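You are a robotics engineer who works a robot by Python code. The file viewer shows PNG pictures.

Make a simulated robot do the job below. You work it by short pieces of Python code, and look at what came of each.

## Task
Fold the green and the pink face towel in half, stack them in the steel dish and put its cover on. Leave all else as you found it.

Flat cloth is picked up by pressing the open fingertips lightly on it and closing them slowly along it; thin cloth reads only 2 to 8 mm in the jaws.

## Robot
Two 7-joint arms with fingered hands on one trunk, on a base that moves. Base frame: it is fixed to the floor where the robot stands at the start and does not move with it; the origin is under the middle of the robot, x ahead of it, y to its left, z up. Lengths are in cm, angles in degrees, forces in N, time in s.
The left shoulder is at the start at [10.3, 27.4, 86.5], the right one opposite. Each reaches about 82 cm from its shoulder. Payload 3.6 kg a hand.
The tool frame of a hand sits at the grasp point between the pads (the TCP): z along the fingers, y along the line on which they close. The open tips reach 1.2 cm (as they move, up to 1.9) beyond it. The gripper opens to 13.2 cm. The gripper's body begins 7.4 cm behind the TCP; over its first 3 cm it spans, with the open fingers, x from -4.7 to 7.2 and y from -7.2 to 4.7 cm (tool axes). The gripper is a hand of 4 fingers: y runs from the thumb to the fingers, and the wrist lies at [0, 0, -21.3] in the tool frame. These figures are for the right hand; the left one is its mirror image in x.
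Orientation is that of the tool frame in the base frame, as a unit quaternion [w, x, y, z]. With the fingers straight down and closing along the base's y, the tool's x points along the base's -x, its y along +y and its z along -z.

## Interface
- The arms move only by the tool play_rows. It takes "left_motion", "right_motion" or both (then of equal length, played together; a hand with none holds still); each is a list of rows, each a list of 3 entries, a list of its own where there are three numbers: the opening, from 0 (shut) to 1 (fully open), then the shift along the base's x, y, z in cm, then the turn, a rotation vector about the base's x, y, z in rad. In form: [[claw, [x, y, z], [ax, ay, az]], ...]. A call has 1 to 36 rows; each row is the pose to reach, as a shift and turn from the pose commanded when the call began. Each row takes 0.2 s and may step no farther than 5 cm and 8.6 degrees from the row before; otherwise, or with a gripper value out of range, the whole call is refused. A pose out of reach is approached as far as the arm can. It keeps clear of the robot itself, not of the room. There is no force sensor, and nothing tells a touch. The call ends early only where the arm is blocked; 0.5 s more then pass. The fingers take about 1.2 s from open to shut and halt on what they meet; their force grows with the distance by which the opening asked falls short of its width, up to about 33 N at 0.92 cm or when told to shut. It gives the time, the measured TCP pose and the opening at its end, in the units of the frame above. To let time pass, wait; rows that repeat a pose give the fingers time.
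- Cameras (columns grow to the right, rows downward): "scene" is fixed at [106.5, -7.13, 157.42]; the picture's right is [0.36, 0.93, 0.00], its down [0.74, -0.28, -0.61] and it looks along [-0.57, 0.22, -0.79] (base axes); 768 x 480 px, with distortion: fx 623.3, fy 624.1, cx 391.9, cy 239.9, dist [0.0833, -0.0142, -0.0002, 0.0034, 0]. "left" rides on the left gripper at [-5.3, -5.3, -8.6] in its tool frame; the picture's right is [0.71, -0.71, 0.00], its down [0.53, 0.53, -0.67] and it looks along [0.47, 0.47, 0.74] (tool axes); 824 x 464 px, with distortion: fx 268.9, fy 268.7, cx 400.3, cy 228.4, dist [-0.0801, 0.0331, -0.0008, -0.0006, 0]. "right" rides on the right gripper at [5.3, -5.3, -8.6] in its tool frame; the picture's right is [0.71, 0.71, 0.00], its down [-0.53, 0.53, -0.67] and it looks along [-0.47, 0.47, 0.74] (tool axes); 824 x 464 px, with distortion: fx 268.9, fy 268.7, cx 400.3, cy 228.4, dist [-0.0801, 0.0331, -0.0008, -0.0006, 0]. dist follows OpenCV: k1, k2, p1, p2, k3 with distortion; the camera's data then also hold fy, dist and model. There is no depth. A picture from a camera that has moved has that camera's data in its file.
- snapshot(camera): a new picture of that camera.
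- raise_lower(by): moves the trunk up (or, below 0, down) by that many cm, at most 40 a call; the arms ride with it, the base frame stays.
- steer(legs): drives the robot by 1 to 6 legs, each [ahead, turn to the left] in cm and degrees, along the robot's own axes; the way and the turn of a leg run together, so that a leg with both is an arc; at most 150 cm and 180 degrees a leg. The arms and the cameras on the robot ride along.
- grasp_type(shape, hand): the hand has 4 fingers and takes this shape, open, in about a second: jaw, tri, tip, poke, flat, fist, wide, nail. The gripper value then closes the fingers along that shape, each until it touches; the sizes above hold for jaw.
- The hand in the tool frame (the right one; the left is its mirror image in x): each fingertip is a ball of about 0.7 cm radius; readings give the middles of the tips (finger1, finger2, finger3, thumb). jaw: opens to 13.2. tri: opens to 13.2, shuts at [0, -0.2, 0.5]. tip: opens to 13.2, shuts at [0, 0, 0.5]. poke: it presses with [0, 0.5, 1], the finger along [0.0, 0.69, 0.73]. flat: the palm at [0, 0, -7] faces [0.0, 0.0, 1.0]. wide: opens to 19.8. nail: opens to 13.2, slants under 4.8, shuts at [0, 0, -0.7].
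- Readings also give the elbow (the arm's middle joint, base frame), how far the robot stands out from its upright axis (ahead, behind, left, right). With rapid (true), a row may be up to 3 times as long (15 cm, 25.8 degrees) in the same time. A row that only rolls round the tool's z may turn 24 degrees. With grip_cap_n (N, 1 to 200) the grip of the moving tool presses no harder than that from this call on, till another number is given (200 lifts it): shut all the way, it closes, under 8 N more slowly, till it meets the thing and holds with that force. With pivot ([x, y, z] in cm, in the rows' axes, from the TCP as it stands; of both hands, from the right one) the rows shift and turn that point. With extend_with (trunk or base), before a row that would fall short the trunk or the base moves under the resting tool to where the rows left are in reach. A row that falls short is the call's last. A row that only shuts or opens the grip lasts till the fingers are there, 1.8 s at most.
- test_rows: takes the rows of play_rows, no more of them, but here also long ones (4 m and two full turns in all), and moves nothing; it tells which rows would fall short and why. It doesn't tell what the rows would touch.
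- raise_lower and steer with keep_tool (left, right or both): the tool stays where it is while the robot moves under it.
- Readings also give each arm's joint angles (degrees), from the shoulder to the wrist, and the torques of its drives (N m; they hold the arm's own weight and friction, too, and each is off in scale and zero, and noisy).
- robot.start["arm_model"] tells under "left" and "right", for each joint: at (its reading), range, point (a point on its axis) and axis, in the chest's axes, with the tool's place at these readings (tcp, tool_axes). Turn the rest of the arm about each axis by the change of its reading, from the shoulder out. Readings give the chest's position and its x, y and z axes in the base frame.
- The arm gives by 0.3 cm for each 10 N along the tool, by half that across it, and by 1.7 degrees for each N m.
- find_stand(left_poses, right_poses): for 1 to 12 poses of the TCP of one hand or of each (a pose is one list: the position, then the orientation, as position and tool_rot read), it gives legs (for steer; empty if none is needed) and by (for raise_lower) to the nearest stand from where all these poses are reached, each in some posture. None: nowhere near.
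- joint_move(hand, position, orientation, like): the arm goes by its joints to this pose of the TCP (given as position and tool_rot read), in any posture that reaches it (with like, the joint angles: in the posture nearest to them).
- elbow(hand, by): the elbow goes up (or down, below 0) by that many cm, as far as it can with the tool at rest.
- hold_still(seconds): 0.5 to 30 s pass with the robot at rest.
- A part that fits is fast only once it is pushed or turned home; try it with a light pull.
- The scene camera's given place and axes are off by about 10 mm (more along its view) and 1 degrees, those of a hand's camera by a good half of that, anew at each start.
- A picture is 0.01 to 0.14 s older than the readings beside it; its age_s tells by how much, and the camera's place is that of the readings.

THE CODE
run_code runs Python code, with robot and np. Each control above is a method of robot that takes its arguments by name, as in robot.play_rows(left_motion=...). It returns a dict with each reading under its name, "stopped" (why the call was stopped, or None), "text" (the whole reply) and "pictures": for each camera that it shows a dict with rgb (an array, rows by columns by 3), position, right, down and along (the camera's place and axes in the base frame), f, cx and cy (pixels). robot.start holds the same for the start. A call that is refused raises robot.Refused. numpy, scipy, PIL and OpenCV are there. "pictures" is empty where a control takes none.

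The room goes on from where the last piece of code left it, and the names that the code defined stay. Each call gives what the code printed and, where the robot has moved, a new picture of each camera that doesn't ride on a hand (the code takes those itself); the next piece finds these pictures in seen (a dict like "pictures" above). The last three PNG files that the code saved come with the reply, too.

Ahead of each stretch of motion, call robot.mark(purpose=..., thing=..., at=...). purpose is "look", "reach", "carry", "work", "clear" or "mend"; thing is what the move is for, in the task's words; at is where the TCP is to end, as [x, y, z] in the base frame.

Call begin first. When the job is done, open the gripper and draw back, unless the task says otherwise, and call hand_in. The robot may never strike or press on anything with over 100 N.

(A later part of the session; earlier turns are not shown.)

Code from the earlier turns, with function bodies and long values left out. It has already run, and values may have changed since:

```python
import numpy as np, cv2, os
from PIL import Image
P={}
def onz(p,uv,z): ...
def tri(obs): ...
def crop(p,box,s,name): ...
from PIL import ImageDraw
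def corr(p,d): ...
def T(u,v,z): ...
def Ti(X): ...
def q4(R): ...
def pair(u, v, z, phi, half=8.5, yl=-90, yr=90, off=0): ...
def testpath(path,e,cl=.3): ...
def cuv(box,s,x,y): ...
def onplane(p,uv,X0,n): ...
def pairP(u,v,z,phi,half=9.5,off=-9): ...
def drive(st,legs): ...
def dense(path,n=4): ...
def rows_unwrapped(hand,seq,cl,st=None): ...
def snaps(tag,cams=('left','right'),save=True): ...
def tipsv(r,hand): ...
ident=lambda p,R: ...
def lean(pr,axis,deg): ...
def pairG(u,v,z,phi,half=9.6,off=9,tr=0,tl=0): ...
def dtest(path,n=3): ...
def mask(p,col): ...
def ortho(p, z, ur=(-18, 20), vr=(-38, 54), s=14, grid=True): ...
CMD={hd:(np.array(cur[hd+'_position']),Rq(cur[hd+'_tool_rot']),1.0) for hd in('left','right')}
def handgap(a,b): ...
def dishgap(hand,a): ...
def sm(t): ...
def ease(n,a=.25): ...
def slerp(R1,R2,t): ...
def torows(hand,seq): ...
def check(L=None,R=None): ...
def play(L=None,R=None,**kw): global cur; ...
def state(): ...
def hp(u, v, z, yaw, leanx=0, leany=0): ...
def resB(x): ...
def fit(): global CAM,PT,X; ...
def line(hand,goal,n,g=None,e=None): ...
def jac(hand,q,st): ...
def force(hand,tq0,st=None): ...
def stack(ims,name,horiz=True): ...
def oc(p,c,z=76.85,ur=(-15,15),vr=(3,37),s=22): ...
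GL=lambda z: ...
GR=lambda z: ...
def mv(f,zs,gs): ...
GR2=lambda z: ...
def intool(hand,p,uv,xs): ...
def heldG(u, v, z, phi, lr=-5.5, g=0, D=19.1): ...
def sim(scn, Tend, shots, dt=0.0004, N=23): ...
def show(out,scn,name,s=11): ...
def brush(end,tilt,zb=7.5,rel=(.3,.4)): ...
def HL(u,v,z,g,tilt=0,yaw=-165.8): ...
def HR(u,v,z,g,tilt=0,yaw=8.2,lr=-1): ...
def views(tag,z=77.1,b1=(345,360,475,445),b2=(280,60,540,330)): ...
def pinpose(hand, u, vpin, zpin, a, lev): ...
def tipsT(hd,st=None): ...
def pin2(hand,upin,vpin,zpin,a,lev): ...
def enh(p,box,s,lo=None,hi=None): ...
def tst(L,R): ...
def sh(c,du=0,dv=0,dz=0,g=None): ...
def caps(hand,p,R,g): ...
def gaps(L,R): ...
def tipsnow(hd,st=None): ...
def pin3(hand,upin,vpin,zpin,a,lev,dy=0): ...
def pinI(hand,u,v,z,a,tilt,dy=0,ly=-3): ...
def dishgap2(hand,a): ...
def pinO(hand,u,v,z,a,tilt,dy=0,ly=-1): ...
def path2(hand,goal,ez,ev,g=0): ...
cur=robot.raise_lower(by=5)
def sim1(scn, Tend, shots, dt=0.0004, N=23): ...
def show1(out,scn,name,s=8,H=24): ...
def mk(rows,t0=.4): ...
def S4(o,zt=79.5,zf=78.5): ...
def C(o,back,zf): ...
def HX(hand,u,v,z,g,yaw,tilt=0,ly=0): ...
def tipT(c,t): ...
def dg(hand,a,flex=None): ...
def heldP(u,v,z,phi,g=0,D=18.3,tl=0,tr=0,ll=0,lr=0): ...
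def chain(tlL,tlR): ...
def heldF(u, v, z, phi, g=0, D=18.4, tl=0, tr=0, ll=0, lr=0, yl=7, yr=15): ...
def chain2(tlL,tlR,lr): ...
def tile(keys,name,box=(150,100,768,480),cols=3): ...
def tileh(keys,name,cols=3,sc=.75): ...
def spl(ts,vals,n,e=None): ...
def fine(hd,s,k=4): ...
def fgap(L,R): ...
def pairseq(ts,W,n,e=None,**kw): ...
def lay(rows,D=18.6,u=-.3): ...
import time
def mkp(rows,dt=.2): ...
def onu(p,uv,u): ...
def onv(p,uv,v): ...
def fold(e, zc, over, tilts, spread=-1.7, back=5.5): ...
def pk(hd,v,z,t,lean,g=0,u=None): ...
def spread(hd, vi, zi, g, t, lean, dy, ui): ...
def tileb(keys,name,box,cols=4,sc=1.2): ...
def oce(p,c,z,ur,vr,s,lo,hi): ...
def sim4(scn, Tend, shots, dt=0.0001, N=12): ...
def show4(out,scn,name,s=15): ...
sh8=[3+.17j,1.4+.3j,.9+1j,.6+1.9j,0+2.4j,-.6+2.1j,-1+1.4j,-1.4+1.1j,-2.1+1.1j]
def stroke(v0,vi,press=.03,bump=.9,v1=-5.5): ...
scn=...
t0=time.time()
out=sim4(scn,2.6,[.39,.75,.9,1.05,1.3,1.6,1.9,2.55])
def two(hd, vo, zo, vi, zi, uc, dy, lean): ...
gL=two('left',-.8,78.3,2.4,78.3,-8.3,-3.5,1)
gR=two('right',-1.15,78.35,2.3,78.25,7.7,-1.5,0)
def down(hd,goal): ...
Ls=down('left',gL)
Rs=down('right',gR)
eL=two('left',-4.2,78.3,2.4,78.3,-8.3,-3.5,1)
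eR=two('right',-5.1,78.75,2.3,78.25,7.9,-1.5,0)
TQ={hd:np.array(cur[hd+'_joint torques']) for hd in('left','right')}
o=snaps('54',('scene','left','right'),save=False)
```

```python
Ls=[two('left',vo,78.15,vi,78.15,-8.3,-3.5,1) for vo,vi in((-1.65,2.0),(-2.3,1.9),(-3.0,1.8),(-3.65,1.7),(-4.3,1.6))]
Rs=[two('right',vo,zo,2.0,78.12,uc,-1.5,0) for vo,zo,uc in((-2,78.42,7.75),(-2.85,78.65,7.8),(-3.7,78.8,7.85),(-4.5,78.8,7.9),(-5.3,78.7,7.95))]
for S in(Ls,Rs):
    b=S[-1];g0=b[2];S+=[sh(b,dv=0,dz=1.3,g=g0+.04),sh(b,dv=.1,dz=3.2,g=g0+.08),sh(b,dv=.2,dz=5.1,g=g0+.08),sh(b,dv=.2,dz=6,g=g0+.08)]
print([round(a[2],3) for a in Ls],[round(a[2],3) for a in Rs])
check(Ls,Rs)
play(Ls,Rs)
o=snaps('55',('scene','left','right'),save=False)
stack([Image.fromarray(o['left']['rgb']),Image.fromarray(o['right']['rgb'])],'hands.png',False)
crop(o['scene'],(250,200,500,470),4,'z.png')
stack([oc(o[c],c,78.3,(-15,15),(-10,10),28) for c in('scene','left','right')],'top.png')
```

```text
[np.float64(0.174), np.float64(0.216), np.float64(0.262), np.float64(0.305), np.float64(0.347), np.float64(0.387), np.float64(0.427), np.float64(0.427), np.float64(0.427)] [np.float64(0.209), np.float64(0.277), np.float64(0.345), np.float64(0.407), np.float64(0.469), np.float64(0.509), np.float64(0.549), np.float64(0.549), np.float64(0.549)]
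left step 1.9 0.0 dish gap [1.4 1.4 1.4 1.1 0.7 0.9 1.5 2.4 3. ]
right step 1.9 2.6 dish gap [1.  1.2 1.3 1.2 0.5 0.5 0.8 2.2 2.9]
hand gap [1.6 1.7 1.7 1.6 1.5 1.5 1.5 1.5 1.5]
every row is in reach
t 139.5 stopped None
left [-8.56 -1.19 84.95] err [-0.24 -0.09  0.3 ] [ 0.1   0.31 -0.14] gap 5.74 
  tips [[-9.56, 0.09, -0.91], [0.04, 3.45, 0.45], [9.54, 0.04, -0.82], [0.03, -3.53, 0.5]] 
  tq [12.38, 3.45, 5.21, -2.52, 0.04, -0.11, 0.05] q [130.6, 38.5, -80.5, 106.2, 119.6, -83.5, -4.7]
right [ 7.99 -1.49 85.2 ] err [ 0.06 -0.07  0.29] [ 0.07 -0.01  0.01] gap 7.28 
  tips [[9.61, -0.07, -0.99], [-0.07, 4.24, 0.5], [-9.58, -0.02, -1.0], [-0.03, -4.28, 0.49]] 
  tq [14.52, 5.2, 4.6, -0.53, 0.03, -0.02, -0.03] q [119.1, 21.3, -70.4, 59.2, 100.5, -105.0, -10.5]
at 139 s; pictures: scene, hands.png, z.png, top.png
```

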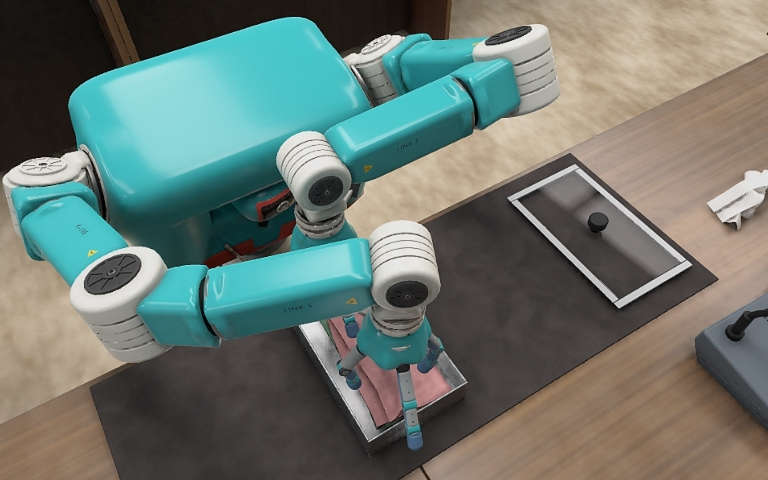

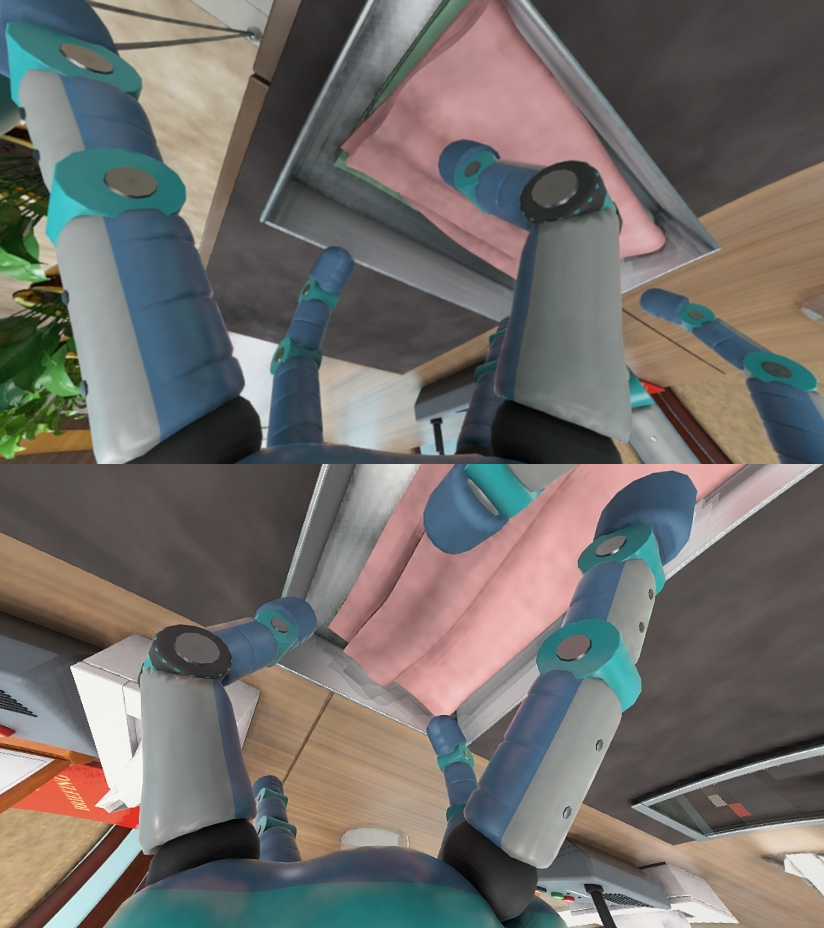

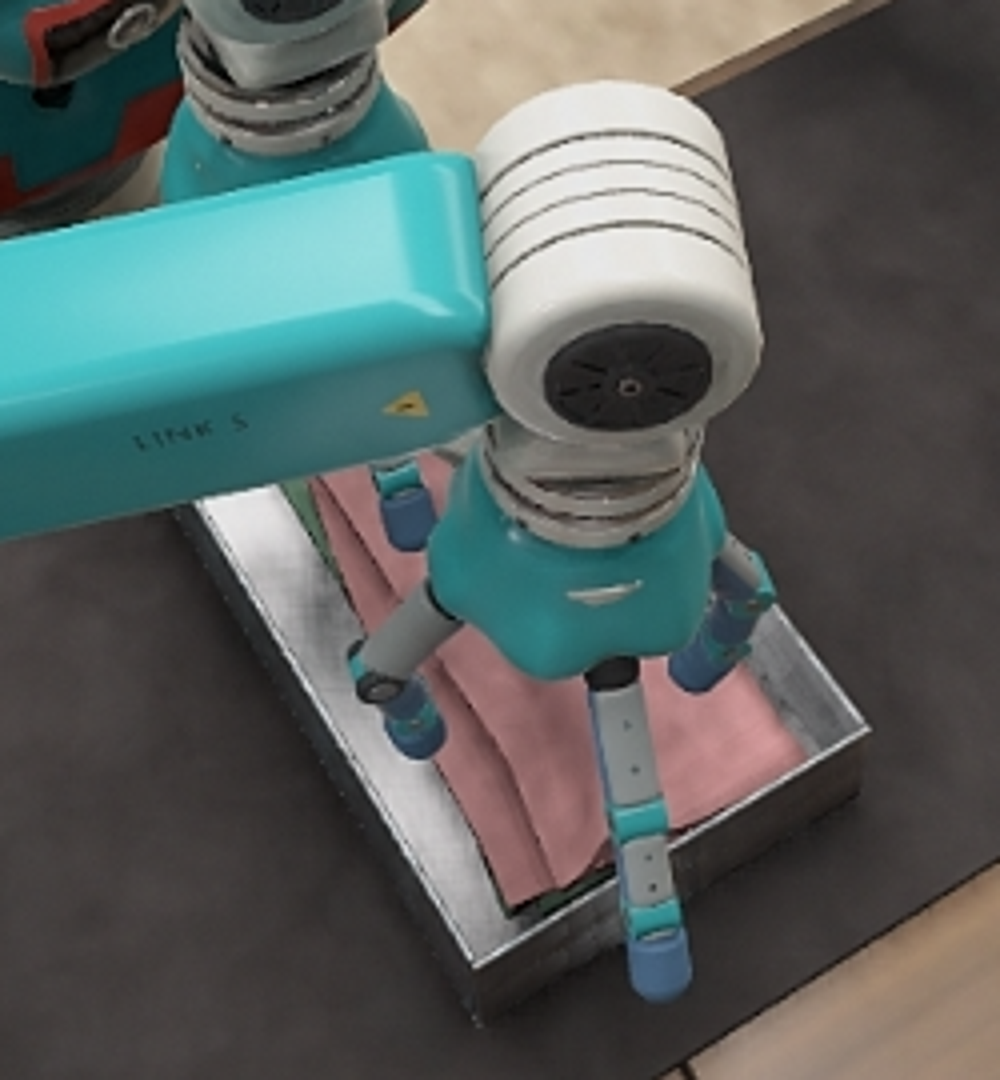

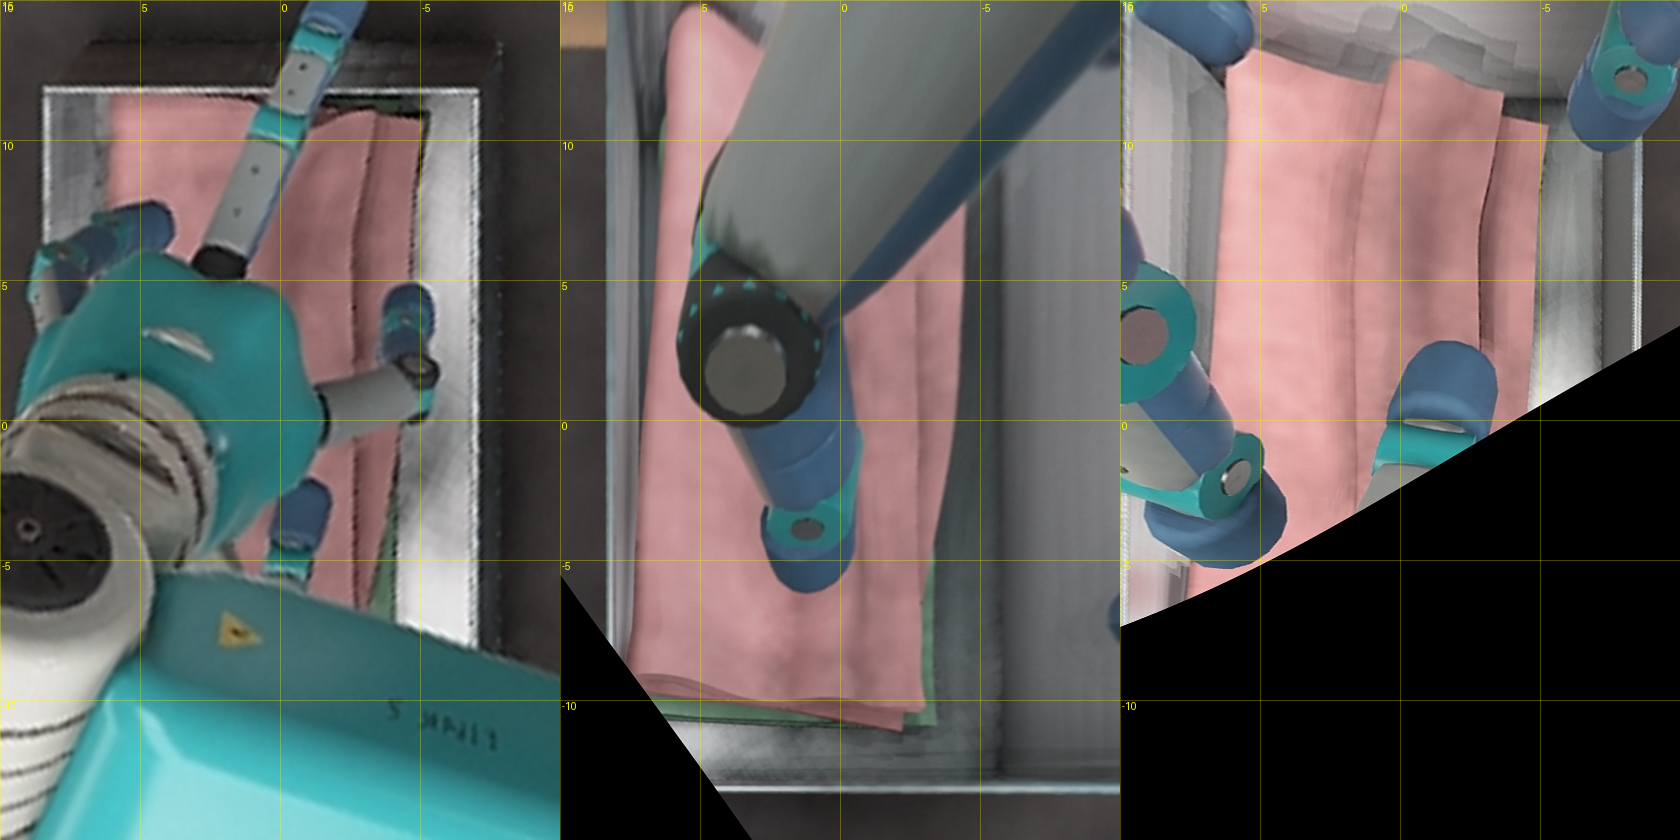

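```python
pc={c:corr(o[c],CAM[c]) for c in o}
stack([enh(o['left'],(320,0,540,220),4,50,200),enh(o['right'],(310,90,490,270),5,90,245)],'z.png')
stack([enh(o['scene'],(355,370,465,440),14,30,220)],'z2.png')
stack([enh(o['left'],(560,130,720,290),5,50,220)],'z3.png')
```

```text
at 139 s; pictures: z.png, z2.png, z3.png
```

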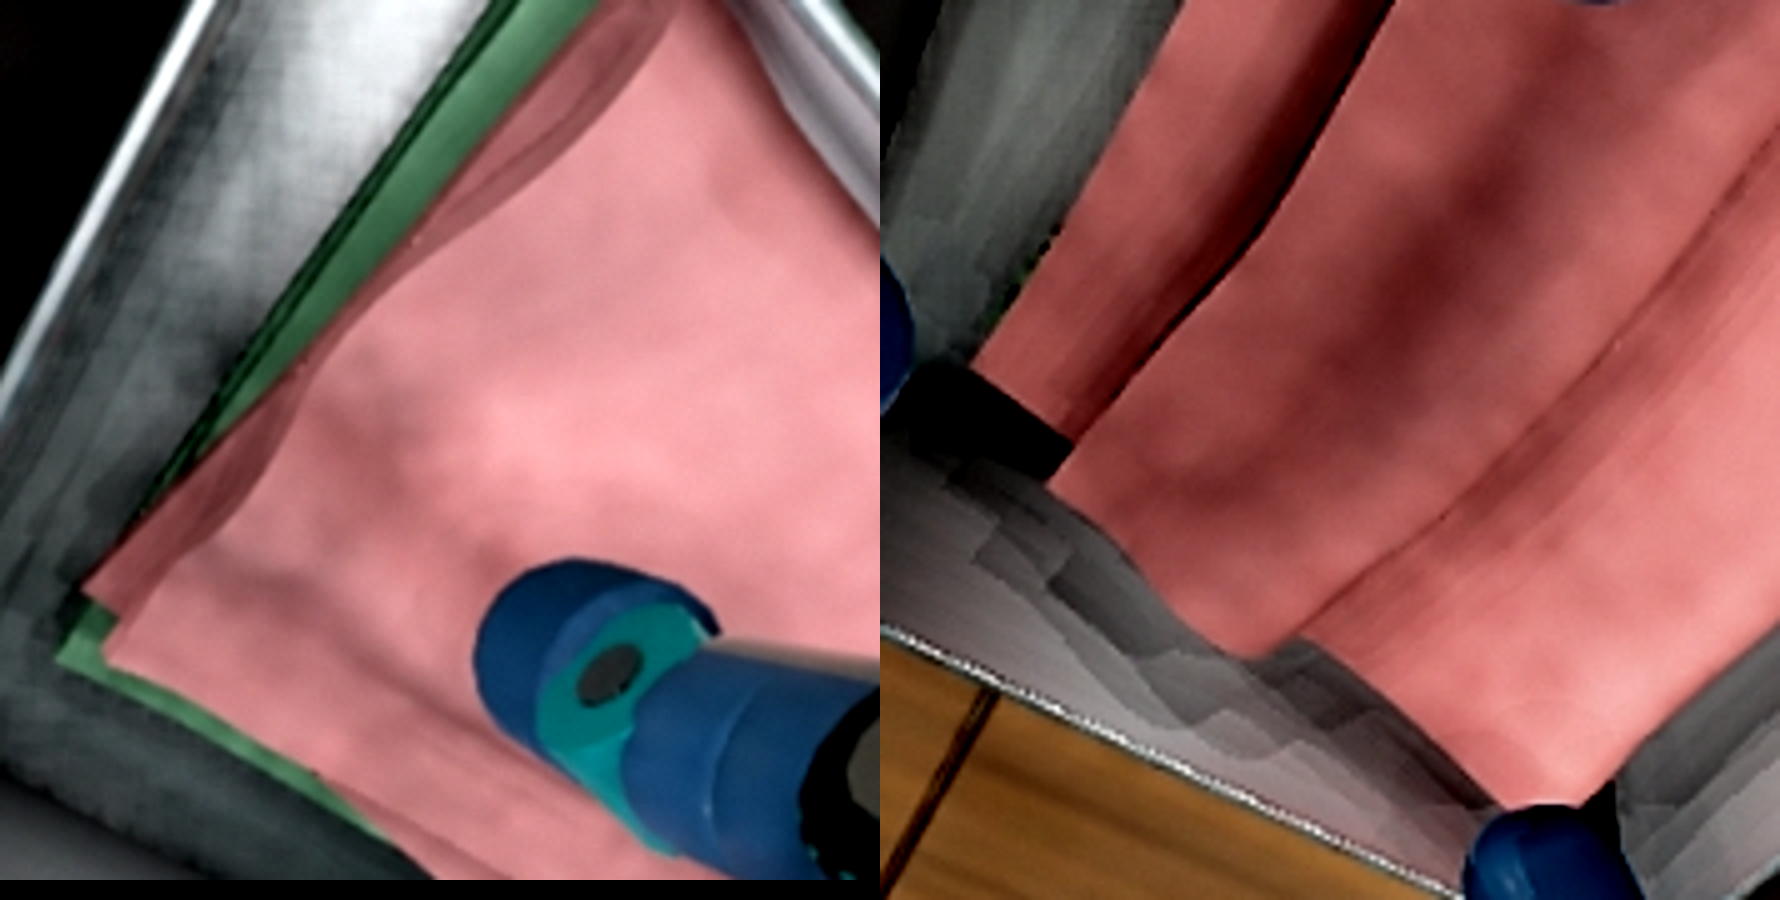

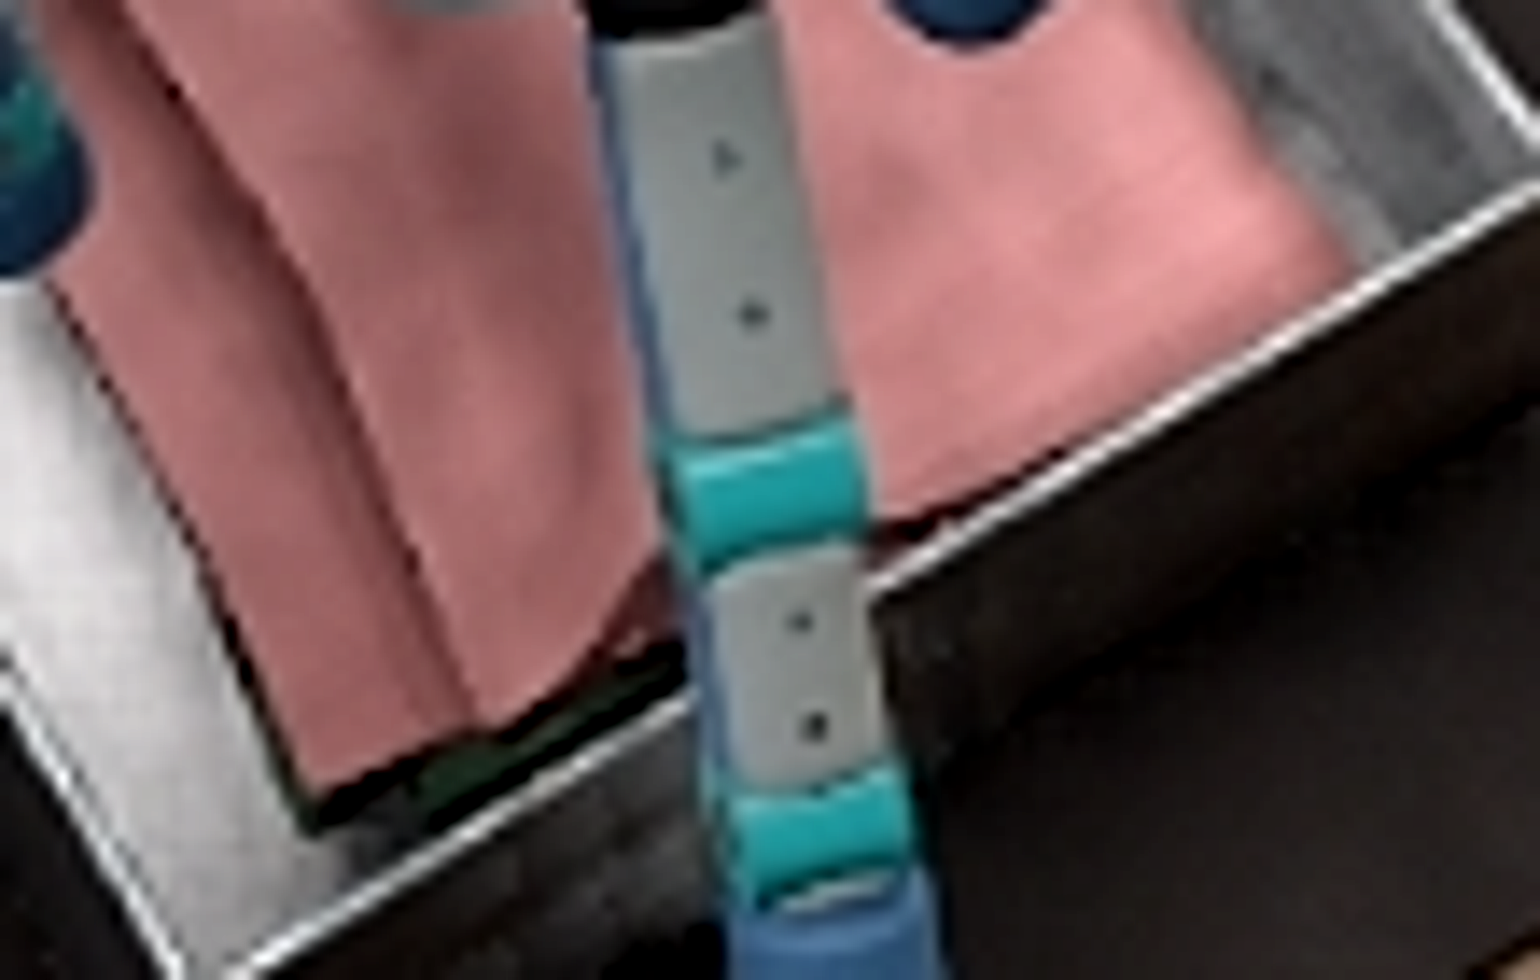

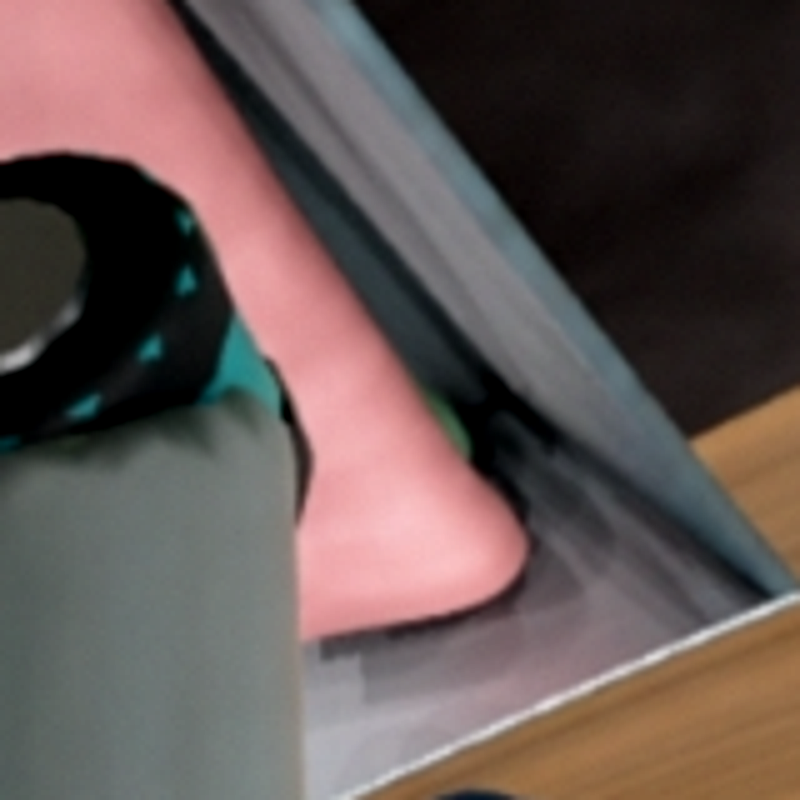

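```python
for nm,qs,qr in(('low',(310,790),(92,362)),('flap',(483,733),(165,485)),('apex',(655,550),(340,650))):
    X,e=tri([(pc['scene'],cuv((355,370),14,*qs)),(pc['right'],cuv((310,90),5,*qr))]);print(nm,Ti(X),np.round(e,2))
print('apex on u=11.4',onu(pc['right'],cuv((310,90),5,360,660),11.4),onu(pc['right'],cuv((310,90),5,360,660),11.7))
X,e=tri([(pc['left'],cuv((560,130),5,515,575)),(pc['right'],cuv((310,90),5,690,812))]);print('crease',Ti(X),e)
for k,q in(('low',(82,590)),('top',(108,660)),('green',(58,660))): print(k,[Ti(onz(pc['left'],cuv((320,0),4,*q),z)).round(2) for z in(77.2,77.6,78,78.5)])
print('crease near',[Ti(onz(pc['left'],cuv((320,0),4,705,0),z)).round(2) for z in(78,79,80)])
```

```text
low [10.58 -5.17 78.16] [0.11 0.11]
flap [11.27 -3.65 78.95] [0.06 0.06]
apex [11.17 -1.24 80.52] [0.44 0.44]
apex on u=11.4 [11.4  -0.44 80.33] [11.7  -0.34 79.94]
crease [11.93  5.51 79.57] [0.14429302412980413, 0.14429302412980366]
low [array([-10.96,  -2.77,  77.2 ]), array([-11.  ,  -2.56,  77.6 ]), array([-11.04,  -2.35,  78.  ]), array([-11.09,  -2.09,  78.5 ])]
top [array([-10.05,  -3.61,  77.2 ]), array([-10.11,  -3.38,  77.6 ]), array([-10.18,  -3.15,  78.  ]), array([-10.26,  -2.86,  78.5 ])]
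green [array([-10.71,  -4.07,  77.2 ]), array([-10.76,  -3.83,  77.6 ]), array([-10.81,  -3.59,  78.  ]), array([-10.87,  -3.28,  78.5 ])]
crease near [array([-8.83,  7.59, 78.  ]), array([-9.08,  7.43, 79.  ]), array([-9.33,  7.27, 80.  ])]
at 139 s; pictures: none, as the robot has not moved
```

```python
for yw in(-230,-189,-180,-150,-120):
    S=[HX('left',-9,10,88,.3,yw),HX('left',.6,42.4,87,.3,yw),HX('left',.6,42.4,79.5,.3,yw),HX('left',.6,42.4,87,.3,yw),HX('left',0,20,87,.3,yw)]
    r=robot.test_rows(left_motion=torows('left',S))['text'];print(yw,r.split('\n')[0][:150])
g0=CMD['right'][2]
gR=two('right',-.95,78.5,3.2,78.15,7.9,-1.5,0)
p0,R0,_=CMD['right'];d=gR[0]-p0
Rs=[(p0+np.array([d[0]*b,d[1]*b,d[2]*a]),slerp(R0,gR[1],b),g) for a,b,g in zip([0,.02,.12,.35,.62,.86,1],[.1,.35,.7,.95,1,1,1],[(g0+gR[2])/2]+[gR[2]]*6)]
Rs+=[two('right',vo,zo,vi,78.12,uc,-1.5,0) for vo,zo,vi,uc in((-1.8,78.55,3.0,7.9),(-2.7,78.7,2.8,7.9),(-3.6,78.8,2.65,7.9),(-4.4,78.75,2.55,7.9),(-5.1,78.7,2.5,7.9))]
b=Rs[-1];g1=b[2];Rs+=[sh(b,dz=1.4,g=g1+.035),sh(b,dv=.1,dz=3.4,g=g1+.07),sh(b,dv=.1,dz=5.4,g=g1+.07),sh(b,dv=.1,dz=6.5,g=g1+.07)]
n=len(Rs);print([round(a[2],3) for a in Rs])
Lw=[(-8.32,-1.1,84.65,-189.3,1),(-12.3,.2,86,-189,0),(-12.8,8,88,-188,0),(-7,25,88.5,-184,0),(-.5,39,88,-181,0),(.6,42.4,87,-180,0)]
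a=spl([0,.1,.3,.6,.88,1],Lw,n,ease(n,.15))
Ls=[HX('left',*q[:3],CMD['left'][2],q[3],0,q[4]) for q in a]
check(Ls,Rs);fgap(Ls,Rs)
```

```text
-230 every row is in reach
-189 every row is in reach
-180 every row is in reach
-150 every row is in reach
-120 every row is in reach
[np.float64(0.385), np.float64(0.221), np.float64(0.221), np.float64(0.221), np.float64(0.221), np.float64(0.221), np.float64(0.221), np.float64(0.272), np.float64(0.328), np.float64(0.388), np.float64(0.442), np.float64(0.492), np.float64(0.527), np.float64(0.562), np.float64(0.562), np.float64(0.562)]
left step 4.57 6.5 dish gap [2.8 2.8 3.7 4.5 5.  5.2 6.6 9.  9.  9.  9.  9.  9.  9.  9.  9. ]
right step 2.0 6.7 dish gap [3.6 4.2 3.9 2.9 1.9 1.1 0.7 0.9 1.3 1.3 1.3 1.1 1.1 1.4 2.9 3.6]
hand gap [ 2.6  3.   2.8  2.9  4.5  7.1  8.9 11.1 14.4 16.8 20.1 23.5 26.  27.9
 29.  29.5]
every row is in reach
fine hand gap [ 1.8  2.7  2.8  2.7  3.1  5.1  7.5  9.4 11.9 14.9 17.6 20.9 24.1 26.5
 28.2 29.2]
at 139 s; pictures: scene
```

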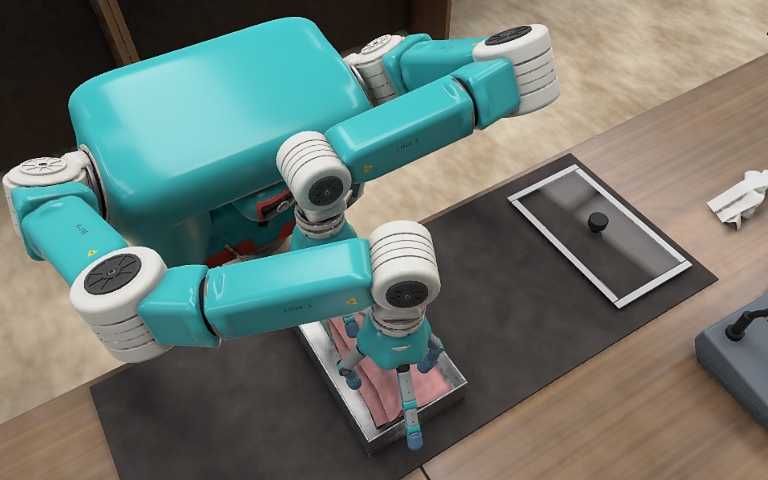

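```python
Lw=[(-8.32,-1.1,84.65,-189.3,1),(-12.2,.2,86,-189,0),(-12.3,7,87.8,-187,0),(-9,18,88.3,-184,0)]
a=spl([0,.17,.45,1],Lw,n,ease(n,.15))
Ls=[HX('left',*q[:3],CMD['left'][2],q[3],0,q[4]) for q in a]
check(Ls,Rs);fgap(Ls,Rs)
assert min(gaps(fine('left',Ls),fine('right',Rs)))>.5
robot.mark(purpose='mend',thing='pink face towel',at=list(map(float,Rs[-1][0])))
play(Ls,Rs)
o=snaps('56',('scene','left','right'),save=False)
stack([Image.fromarray(o['left']['rgb']),Image.fromarray(o['right']['rgb'])],'hands.png',False)
crop(o['scene'],(250,200,500,470),4,'z.png')
stack([oc(o[c],c,78.3,(-15,15),(-10,10),28) for c in('scene','left','right')],'top.png')
```

```text
left step 2.04 6.5 dish gap [3.  2.5 2.9 3.4 4.  4.5 4.8 4.9 5.  5.1 5.4 6.  6.7 7.6 8.2 8.6]
right step 2.0 6.7 dish gap [3.6 4.2 3.9 2.9 1.9 1.1 0.7 0.9 1.3 1.3 1.3 1.1 1.1 1.4 2.9 3.6]
hand gap [ 2.7  3.2  3.8  3.6  2.7  3.2  4.7  5.2  6.3  7.2  8.2  9.4 10.3 11.4
 12.4 12.4]
every row is in reach
fine hand gap [ 1.8  2.8  3.3  3.6  2.7  2.7  3.5  4.8  5.6  6.5  7.4  8.5  9.6 10.6
 11.7 12.4]
t 143.2 stopped None
left [-9.26 17.91 88.44] err [-0.23 -0.14  0.14] [-0.   -0.02 -0.04] gap 5.74 
  tips [[-9.56, 0.09, -0.91], [0.04, 3.45, 0.45], [9.54, 0.04, -0.82], [0.03, -3.53, 0.5]] 
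  tq [9.31, 0.14, 4.33, -2.56, -0.04, 0.0, 0.06] q [128.1, 71.7, -78.1, 123.6, 125.0, -95.6, -17.8]
right [ 8.09 -1.24 85.73] err [ 0.21 -0.08  0.33] [-0.17 -0.07 -0.22] gap 7.45 
  tips [[9.22, 0.07, -0.61], [-0.02, 4.41, 0.51], [-9.62, 0.05, -0.93], [-0.06, -4.43, 0.61]] 
  tq [13.58, 5.3, 4.0, -1.06, -0.06, -0.09, -0.02] q [123.1, 17.7, -76.4, 52.9, 103.6, -106.4, -8.6]
at 143 s; pictures: scene, hands.png, z.png, top.png
```

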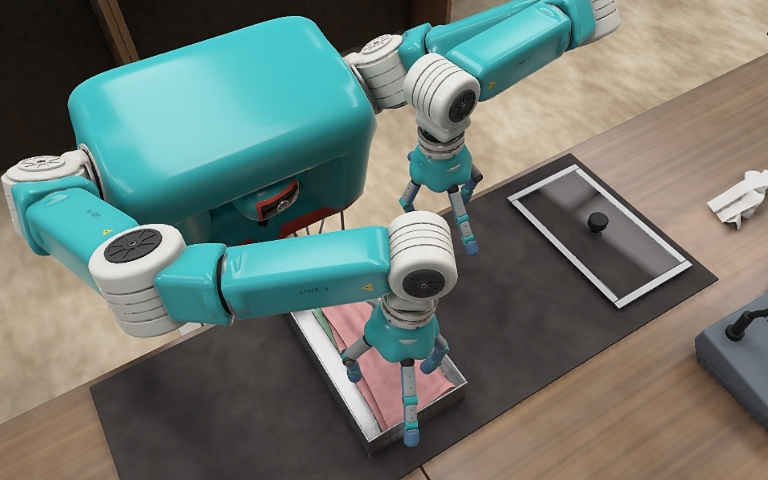

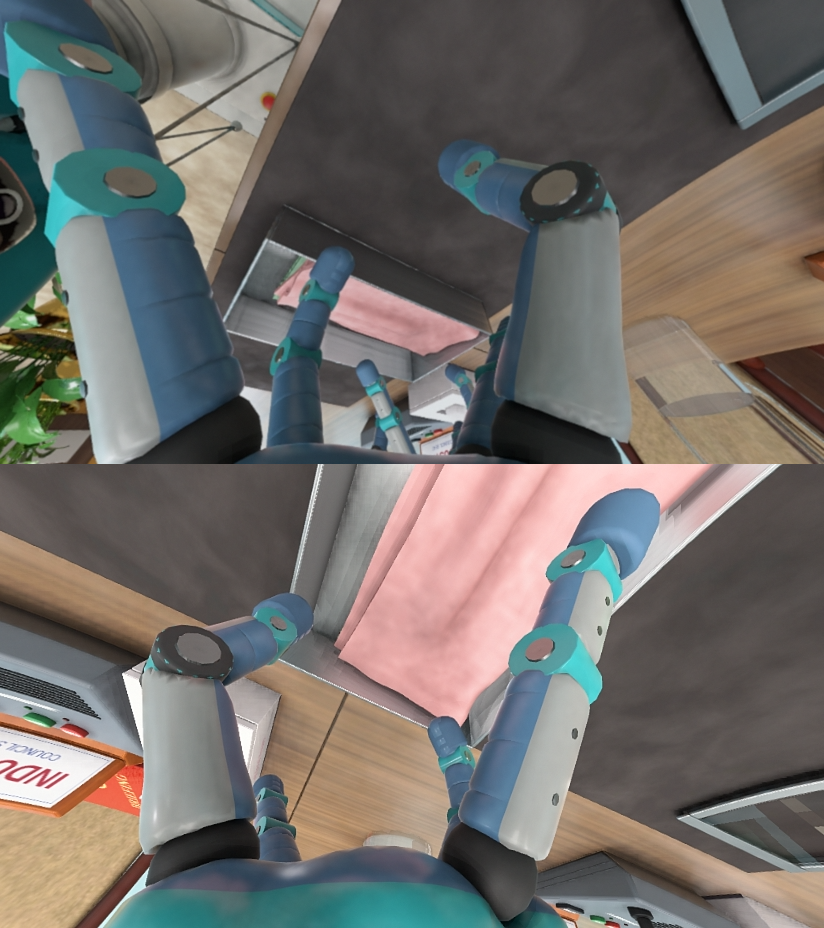

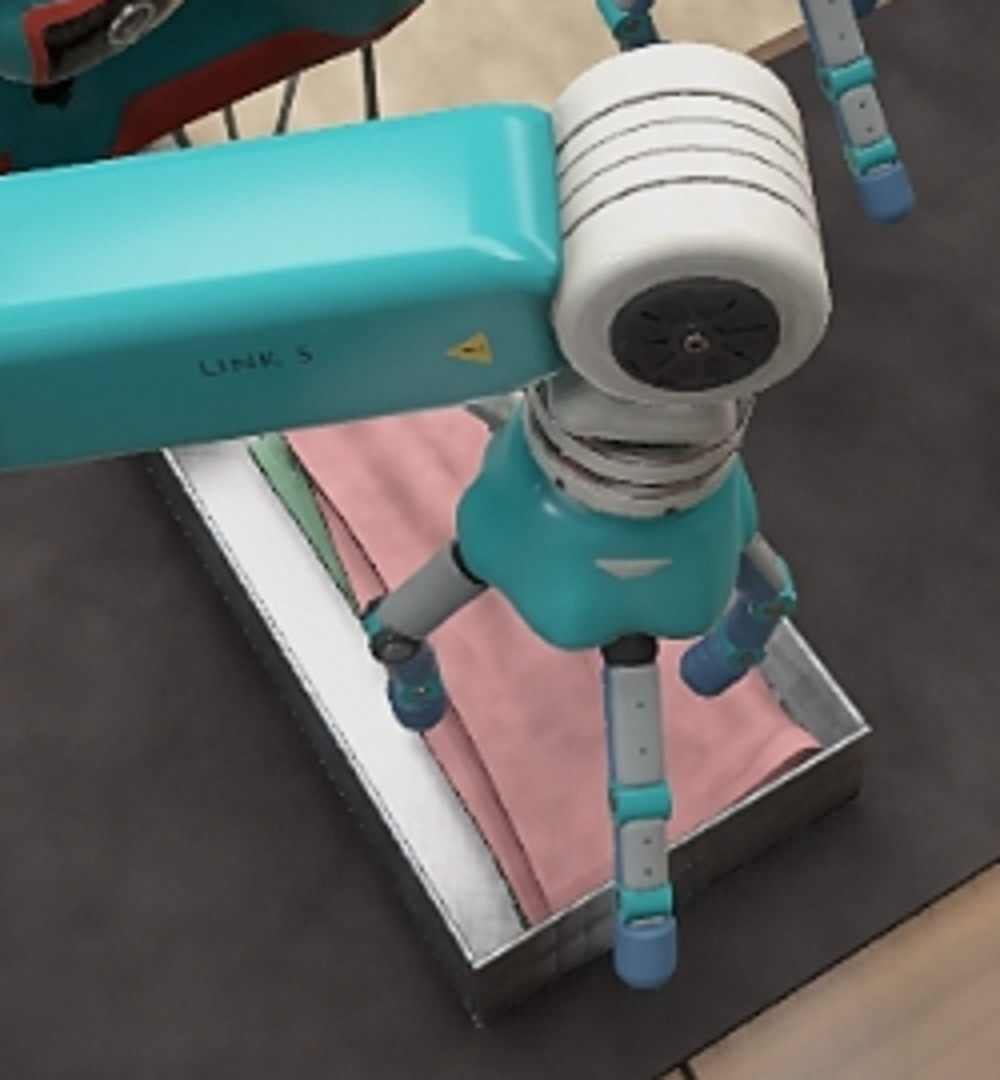

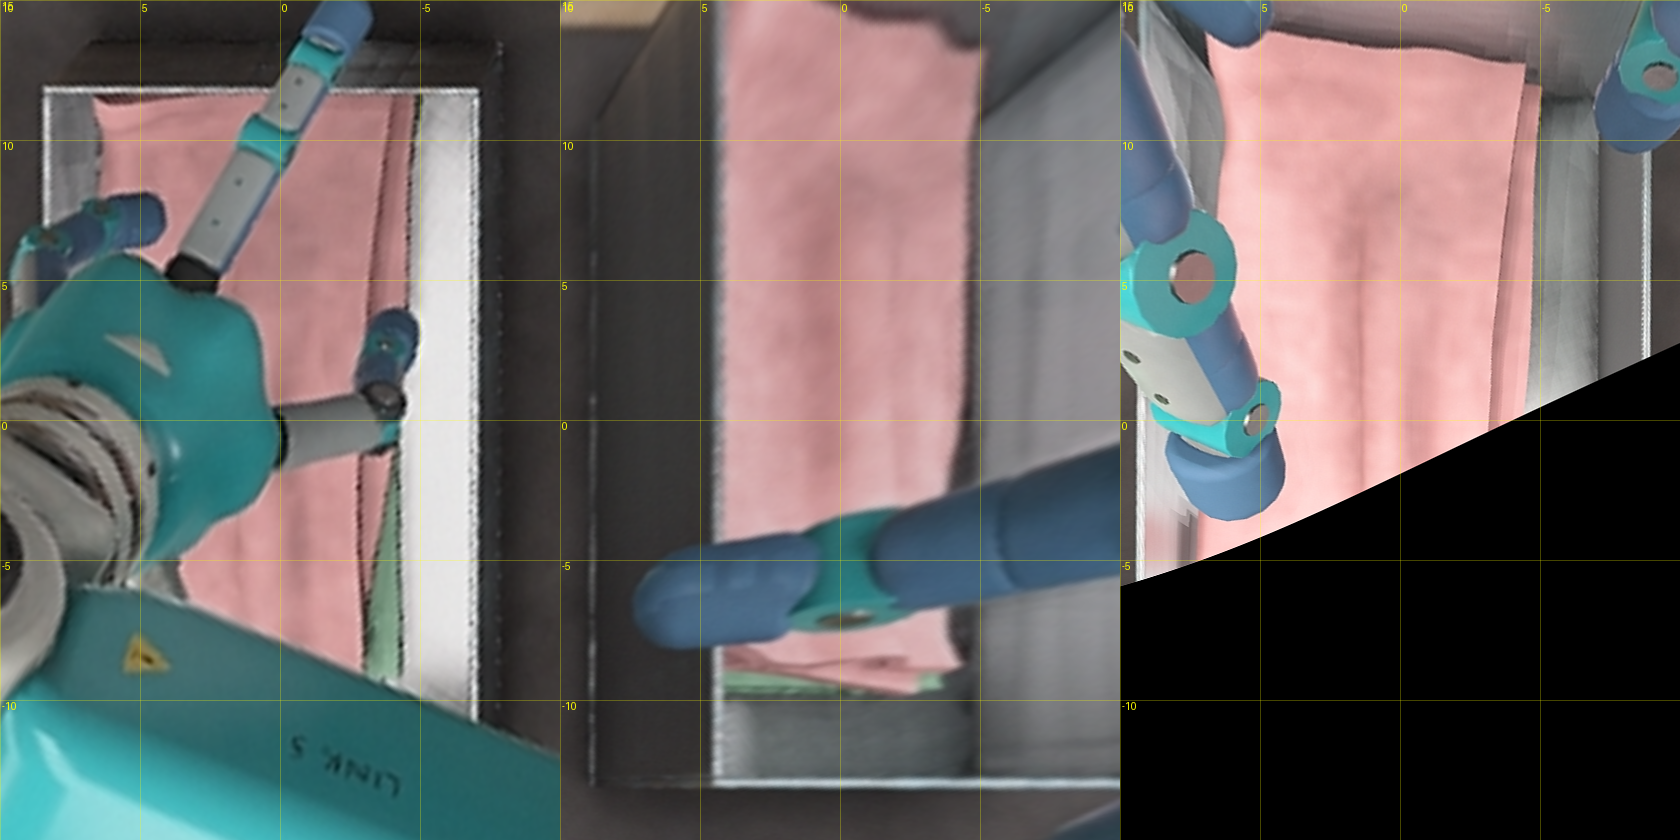

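```python
pc={c:corr(o[c],CAM[c]) for c in o}
stack([enh(o['scene'],(405,355,480,420),12,30,220),enh(o['right'],(320,160,500,300),5,60,245)],'z.png')
stack([enh(o['left'],(210,190,510,400),5,40,220)],'z2.png')
q=cuv((250,200),4,818,745)
for u in(12.2,12.5,12.7): print(onu(pc['scene'],q,u).round(2))
for v in(6.2,6.6,7.0): print(onv(pc['scene'],q,v).round(2))
for k,q in(('low',(335,645-464)),('top',(339,657-464)),('side',(385,685-464)),('side',(420,705-464))): print(k,[onu(pc['right'],q,u).round(2) for u in(12,12.5)])
```

```text
[12.2   5.87 80.49]
[12.5   5.58 81.36]
[12.7   5.38 81.94]
[11.87  6.2  79.52]
[11.46  6.6  78.34]
[11.06  7.   77.16]
low [array([12.  , -4.97, 78.1 ]), array([12.5 , -5.09, 77.37])]
top [array([12.  , -4.26, 79.25]), array([12.5 , -4.34, 78.56])]
side [array([12.  , -0.52, 79.92]), array([12.5 , -0.43, 79.26])]
side [array([12.  ,  2.32, 80.29]), array([12.5 ,  2.53, 79.65])]
at 143 s; pictures: z.png, z2.png
```

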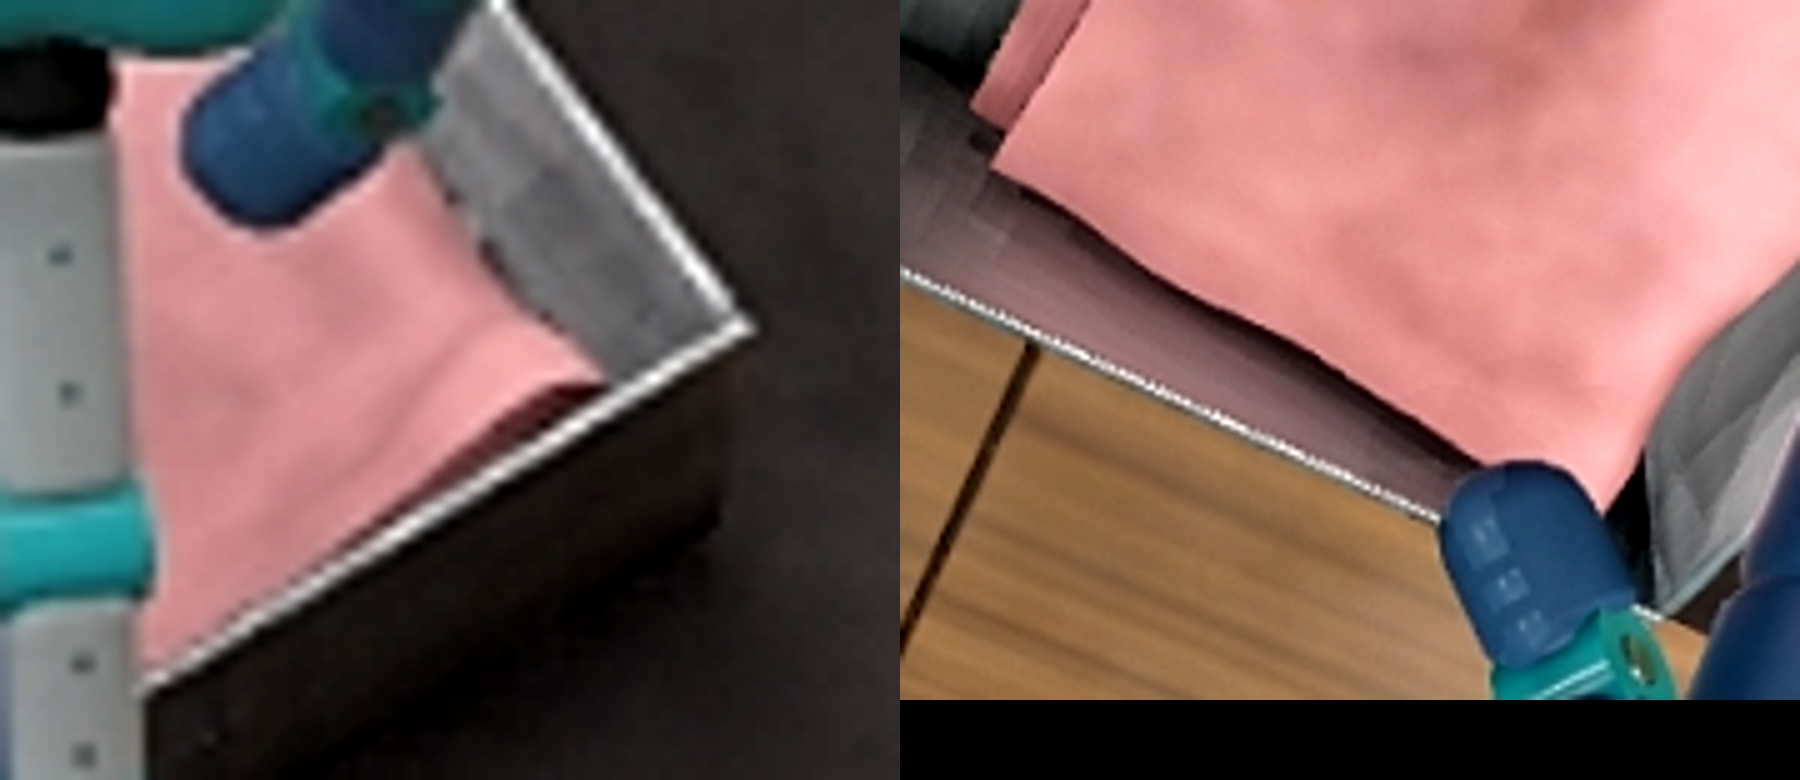

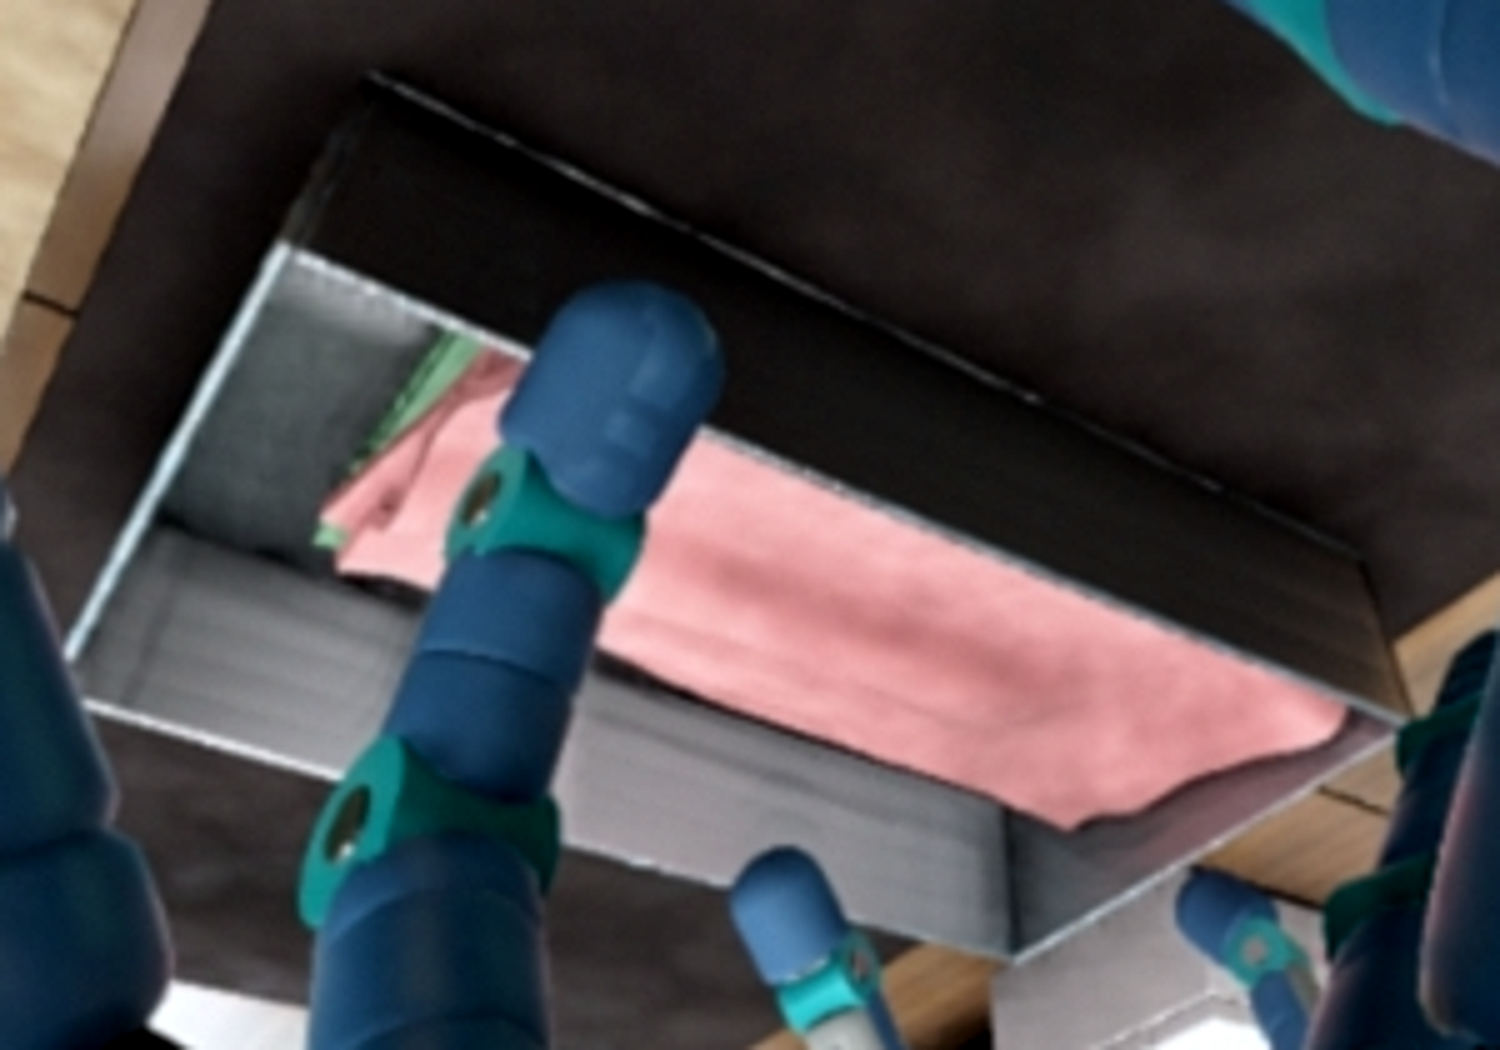

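```python
for q in((1340,730),(1300,748),(1190,785),(1070,828),(1250,815)): print([onu(pc['left'],cuv((210,190),5,*q),u).round(2) for u in(12.0,12.4,12.7)])
X,e=tri([(pc['scene'],cuv((405,355),12,575,365)),(pc['left'],cuv((210,190),5,1335,735))]);print(Ti(X),e)
stack([enh(o['scene'],(500,145,700,315),7,10,230)],'z.png')
stack([enh(P['right50'],(570,100,824,290),5,10,200),enh(P['right51'],(640,170,780,290),5,10,200)],'z2.png')
stack([enh(o['left'],(660,0,824,140),6,10,200)],'z3.png')
```

```text
[array([12.  ,  5.94, 80.9 ]), array([12.4 ,  5.66, 80.65]), array([12.7 ,  5.45, 80.46])]
[array([12.  ,  4.68, 80.75]), array([12.4 ,  4.38, 80.49]), array([12.7 ,  4.16, 80.3 ])]
[array([12.  ,  0.99, 80.  ]), array([12.4 ,  0.63, 79.73]), array([12.7 ,  0.36, 79.52])]
[array([12.  , -3.72, 79.13]), array([12.4 , -4.16, 78.85]), array([12.7 , -4.49, 78.63])]
[array([12.  ,  2.73, 81.56]), array([12.4 ,  2.39, 81.32]), array([12.7 ,  2.14, 81.14])]
[12.12  5.65 80.86] [0.01955817105478976, 0.01955817105479133]
at 143 s; pictures: z.png, z2.png, z3.png
```

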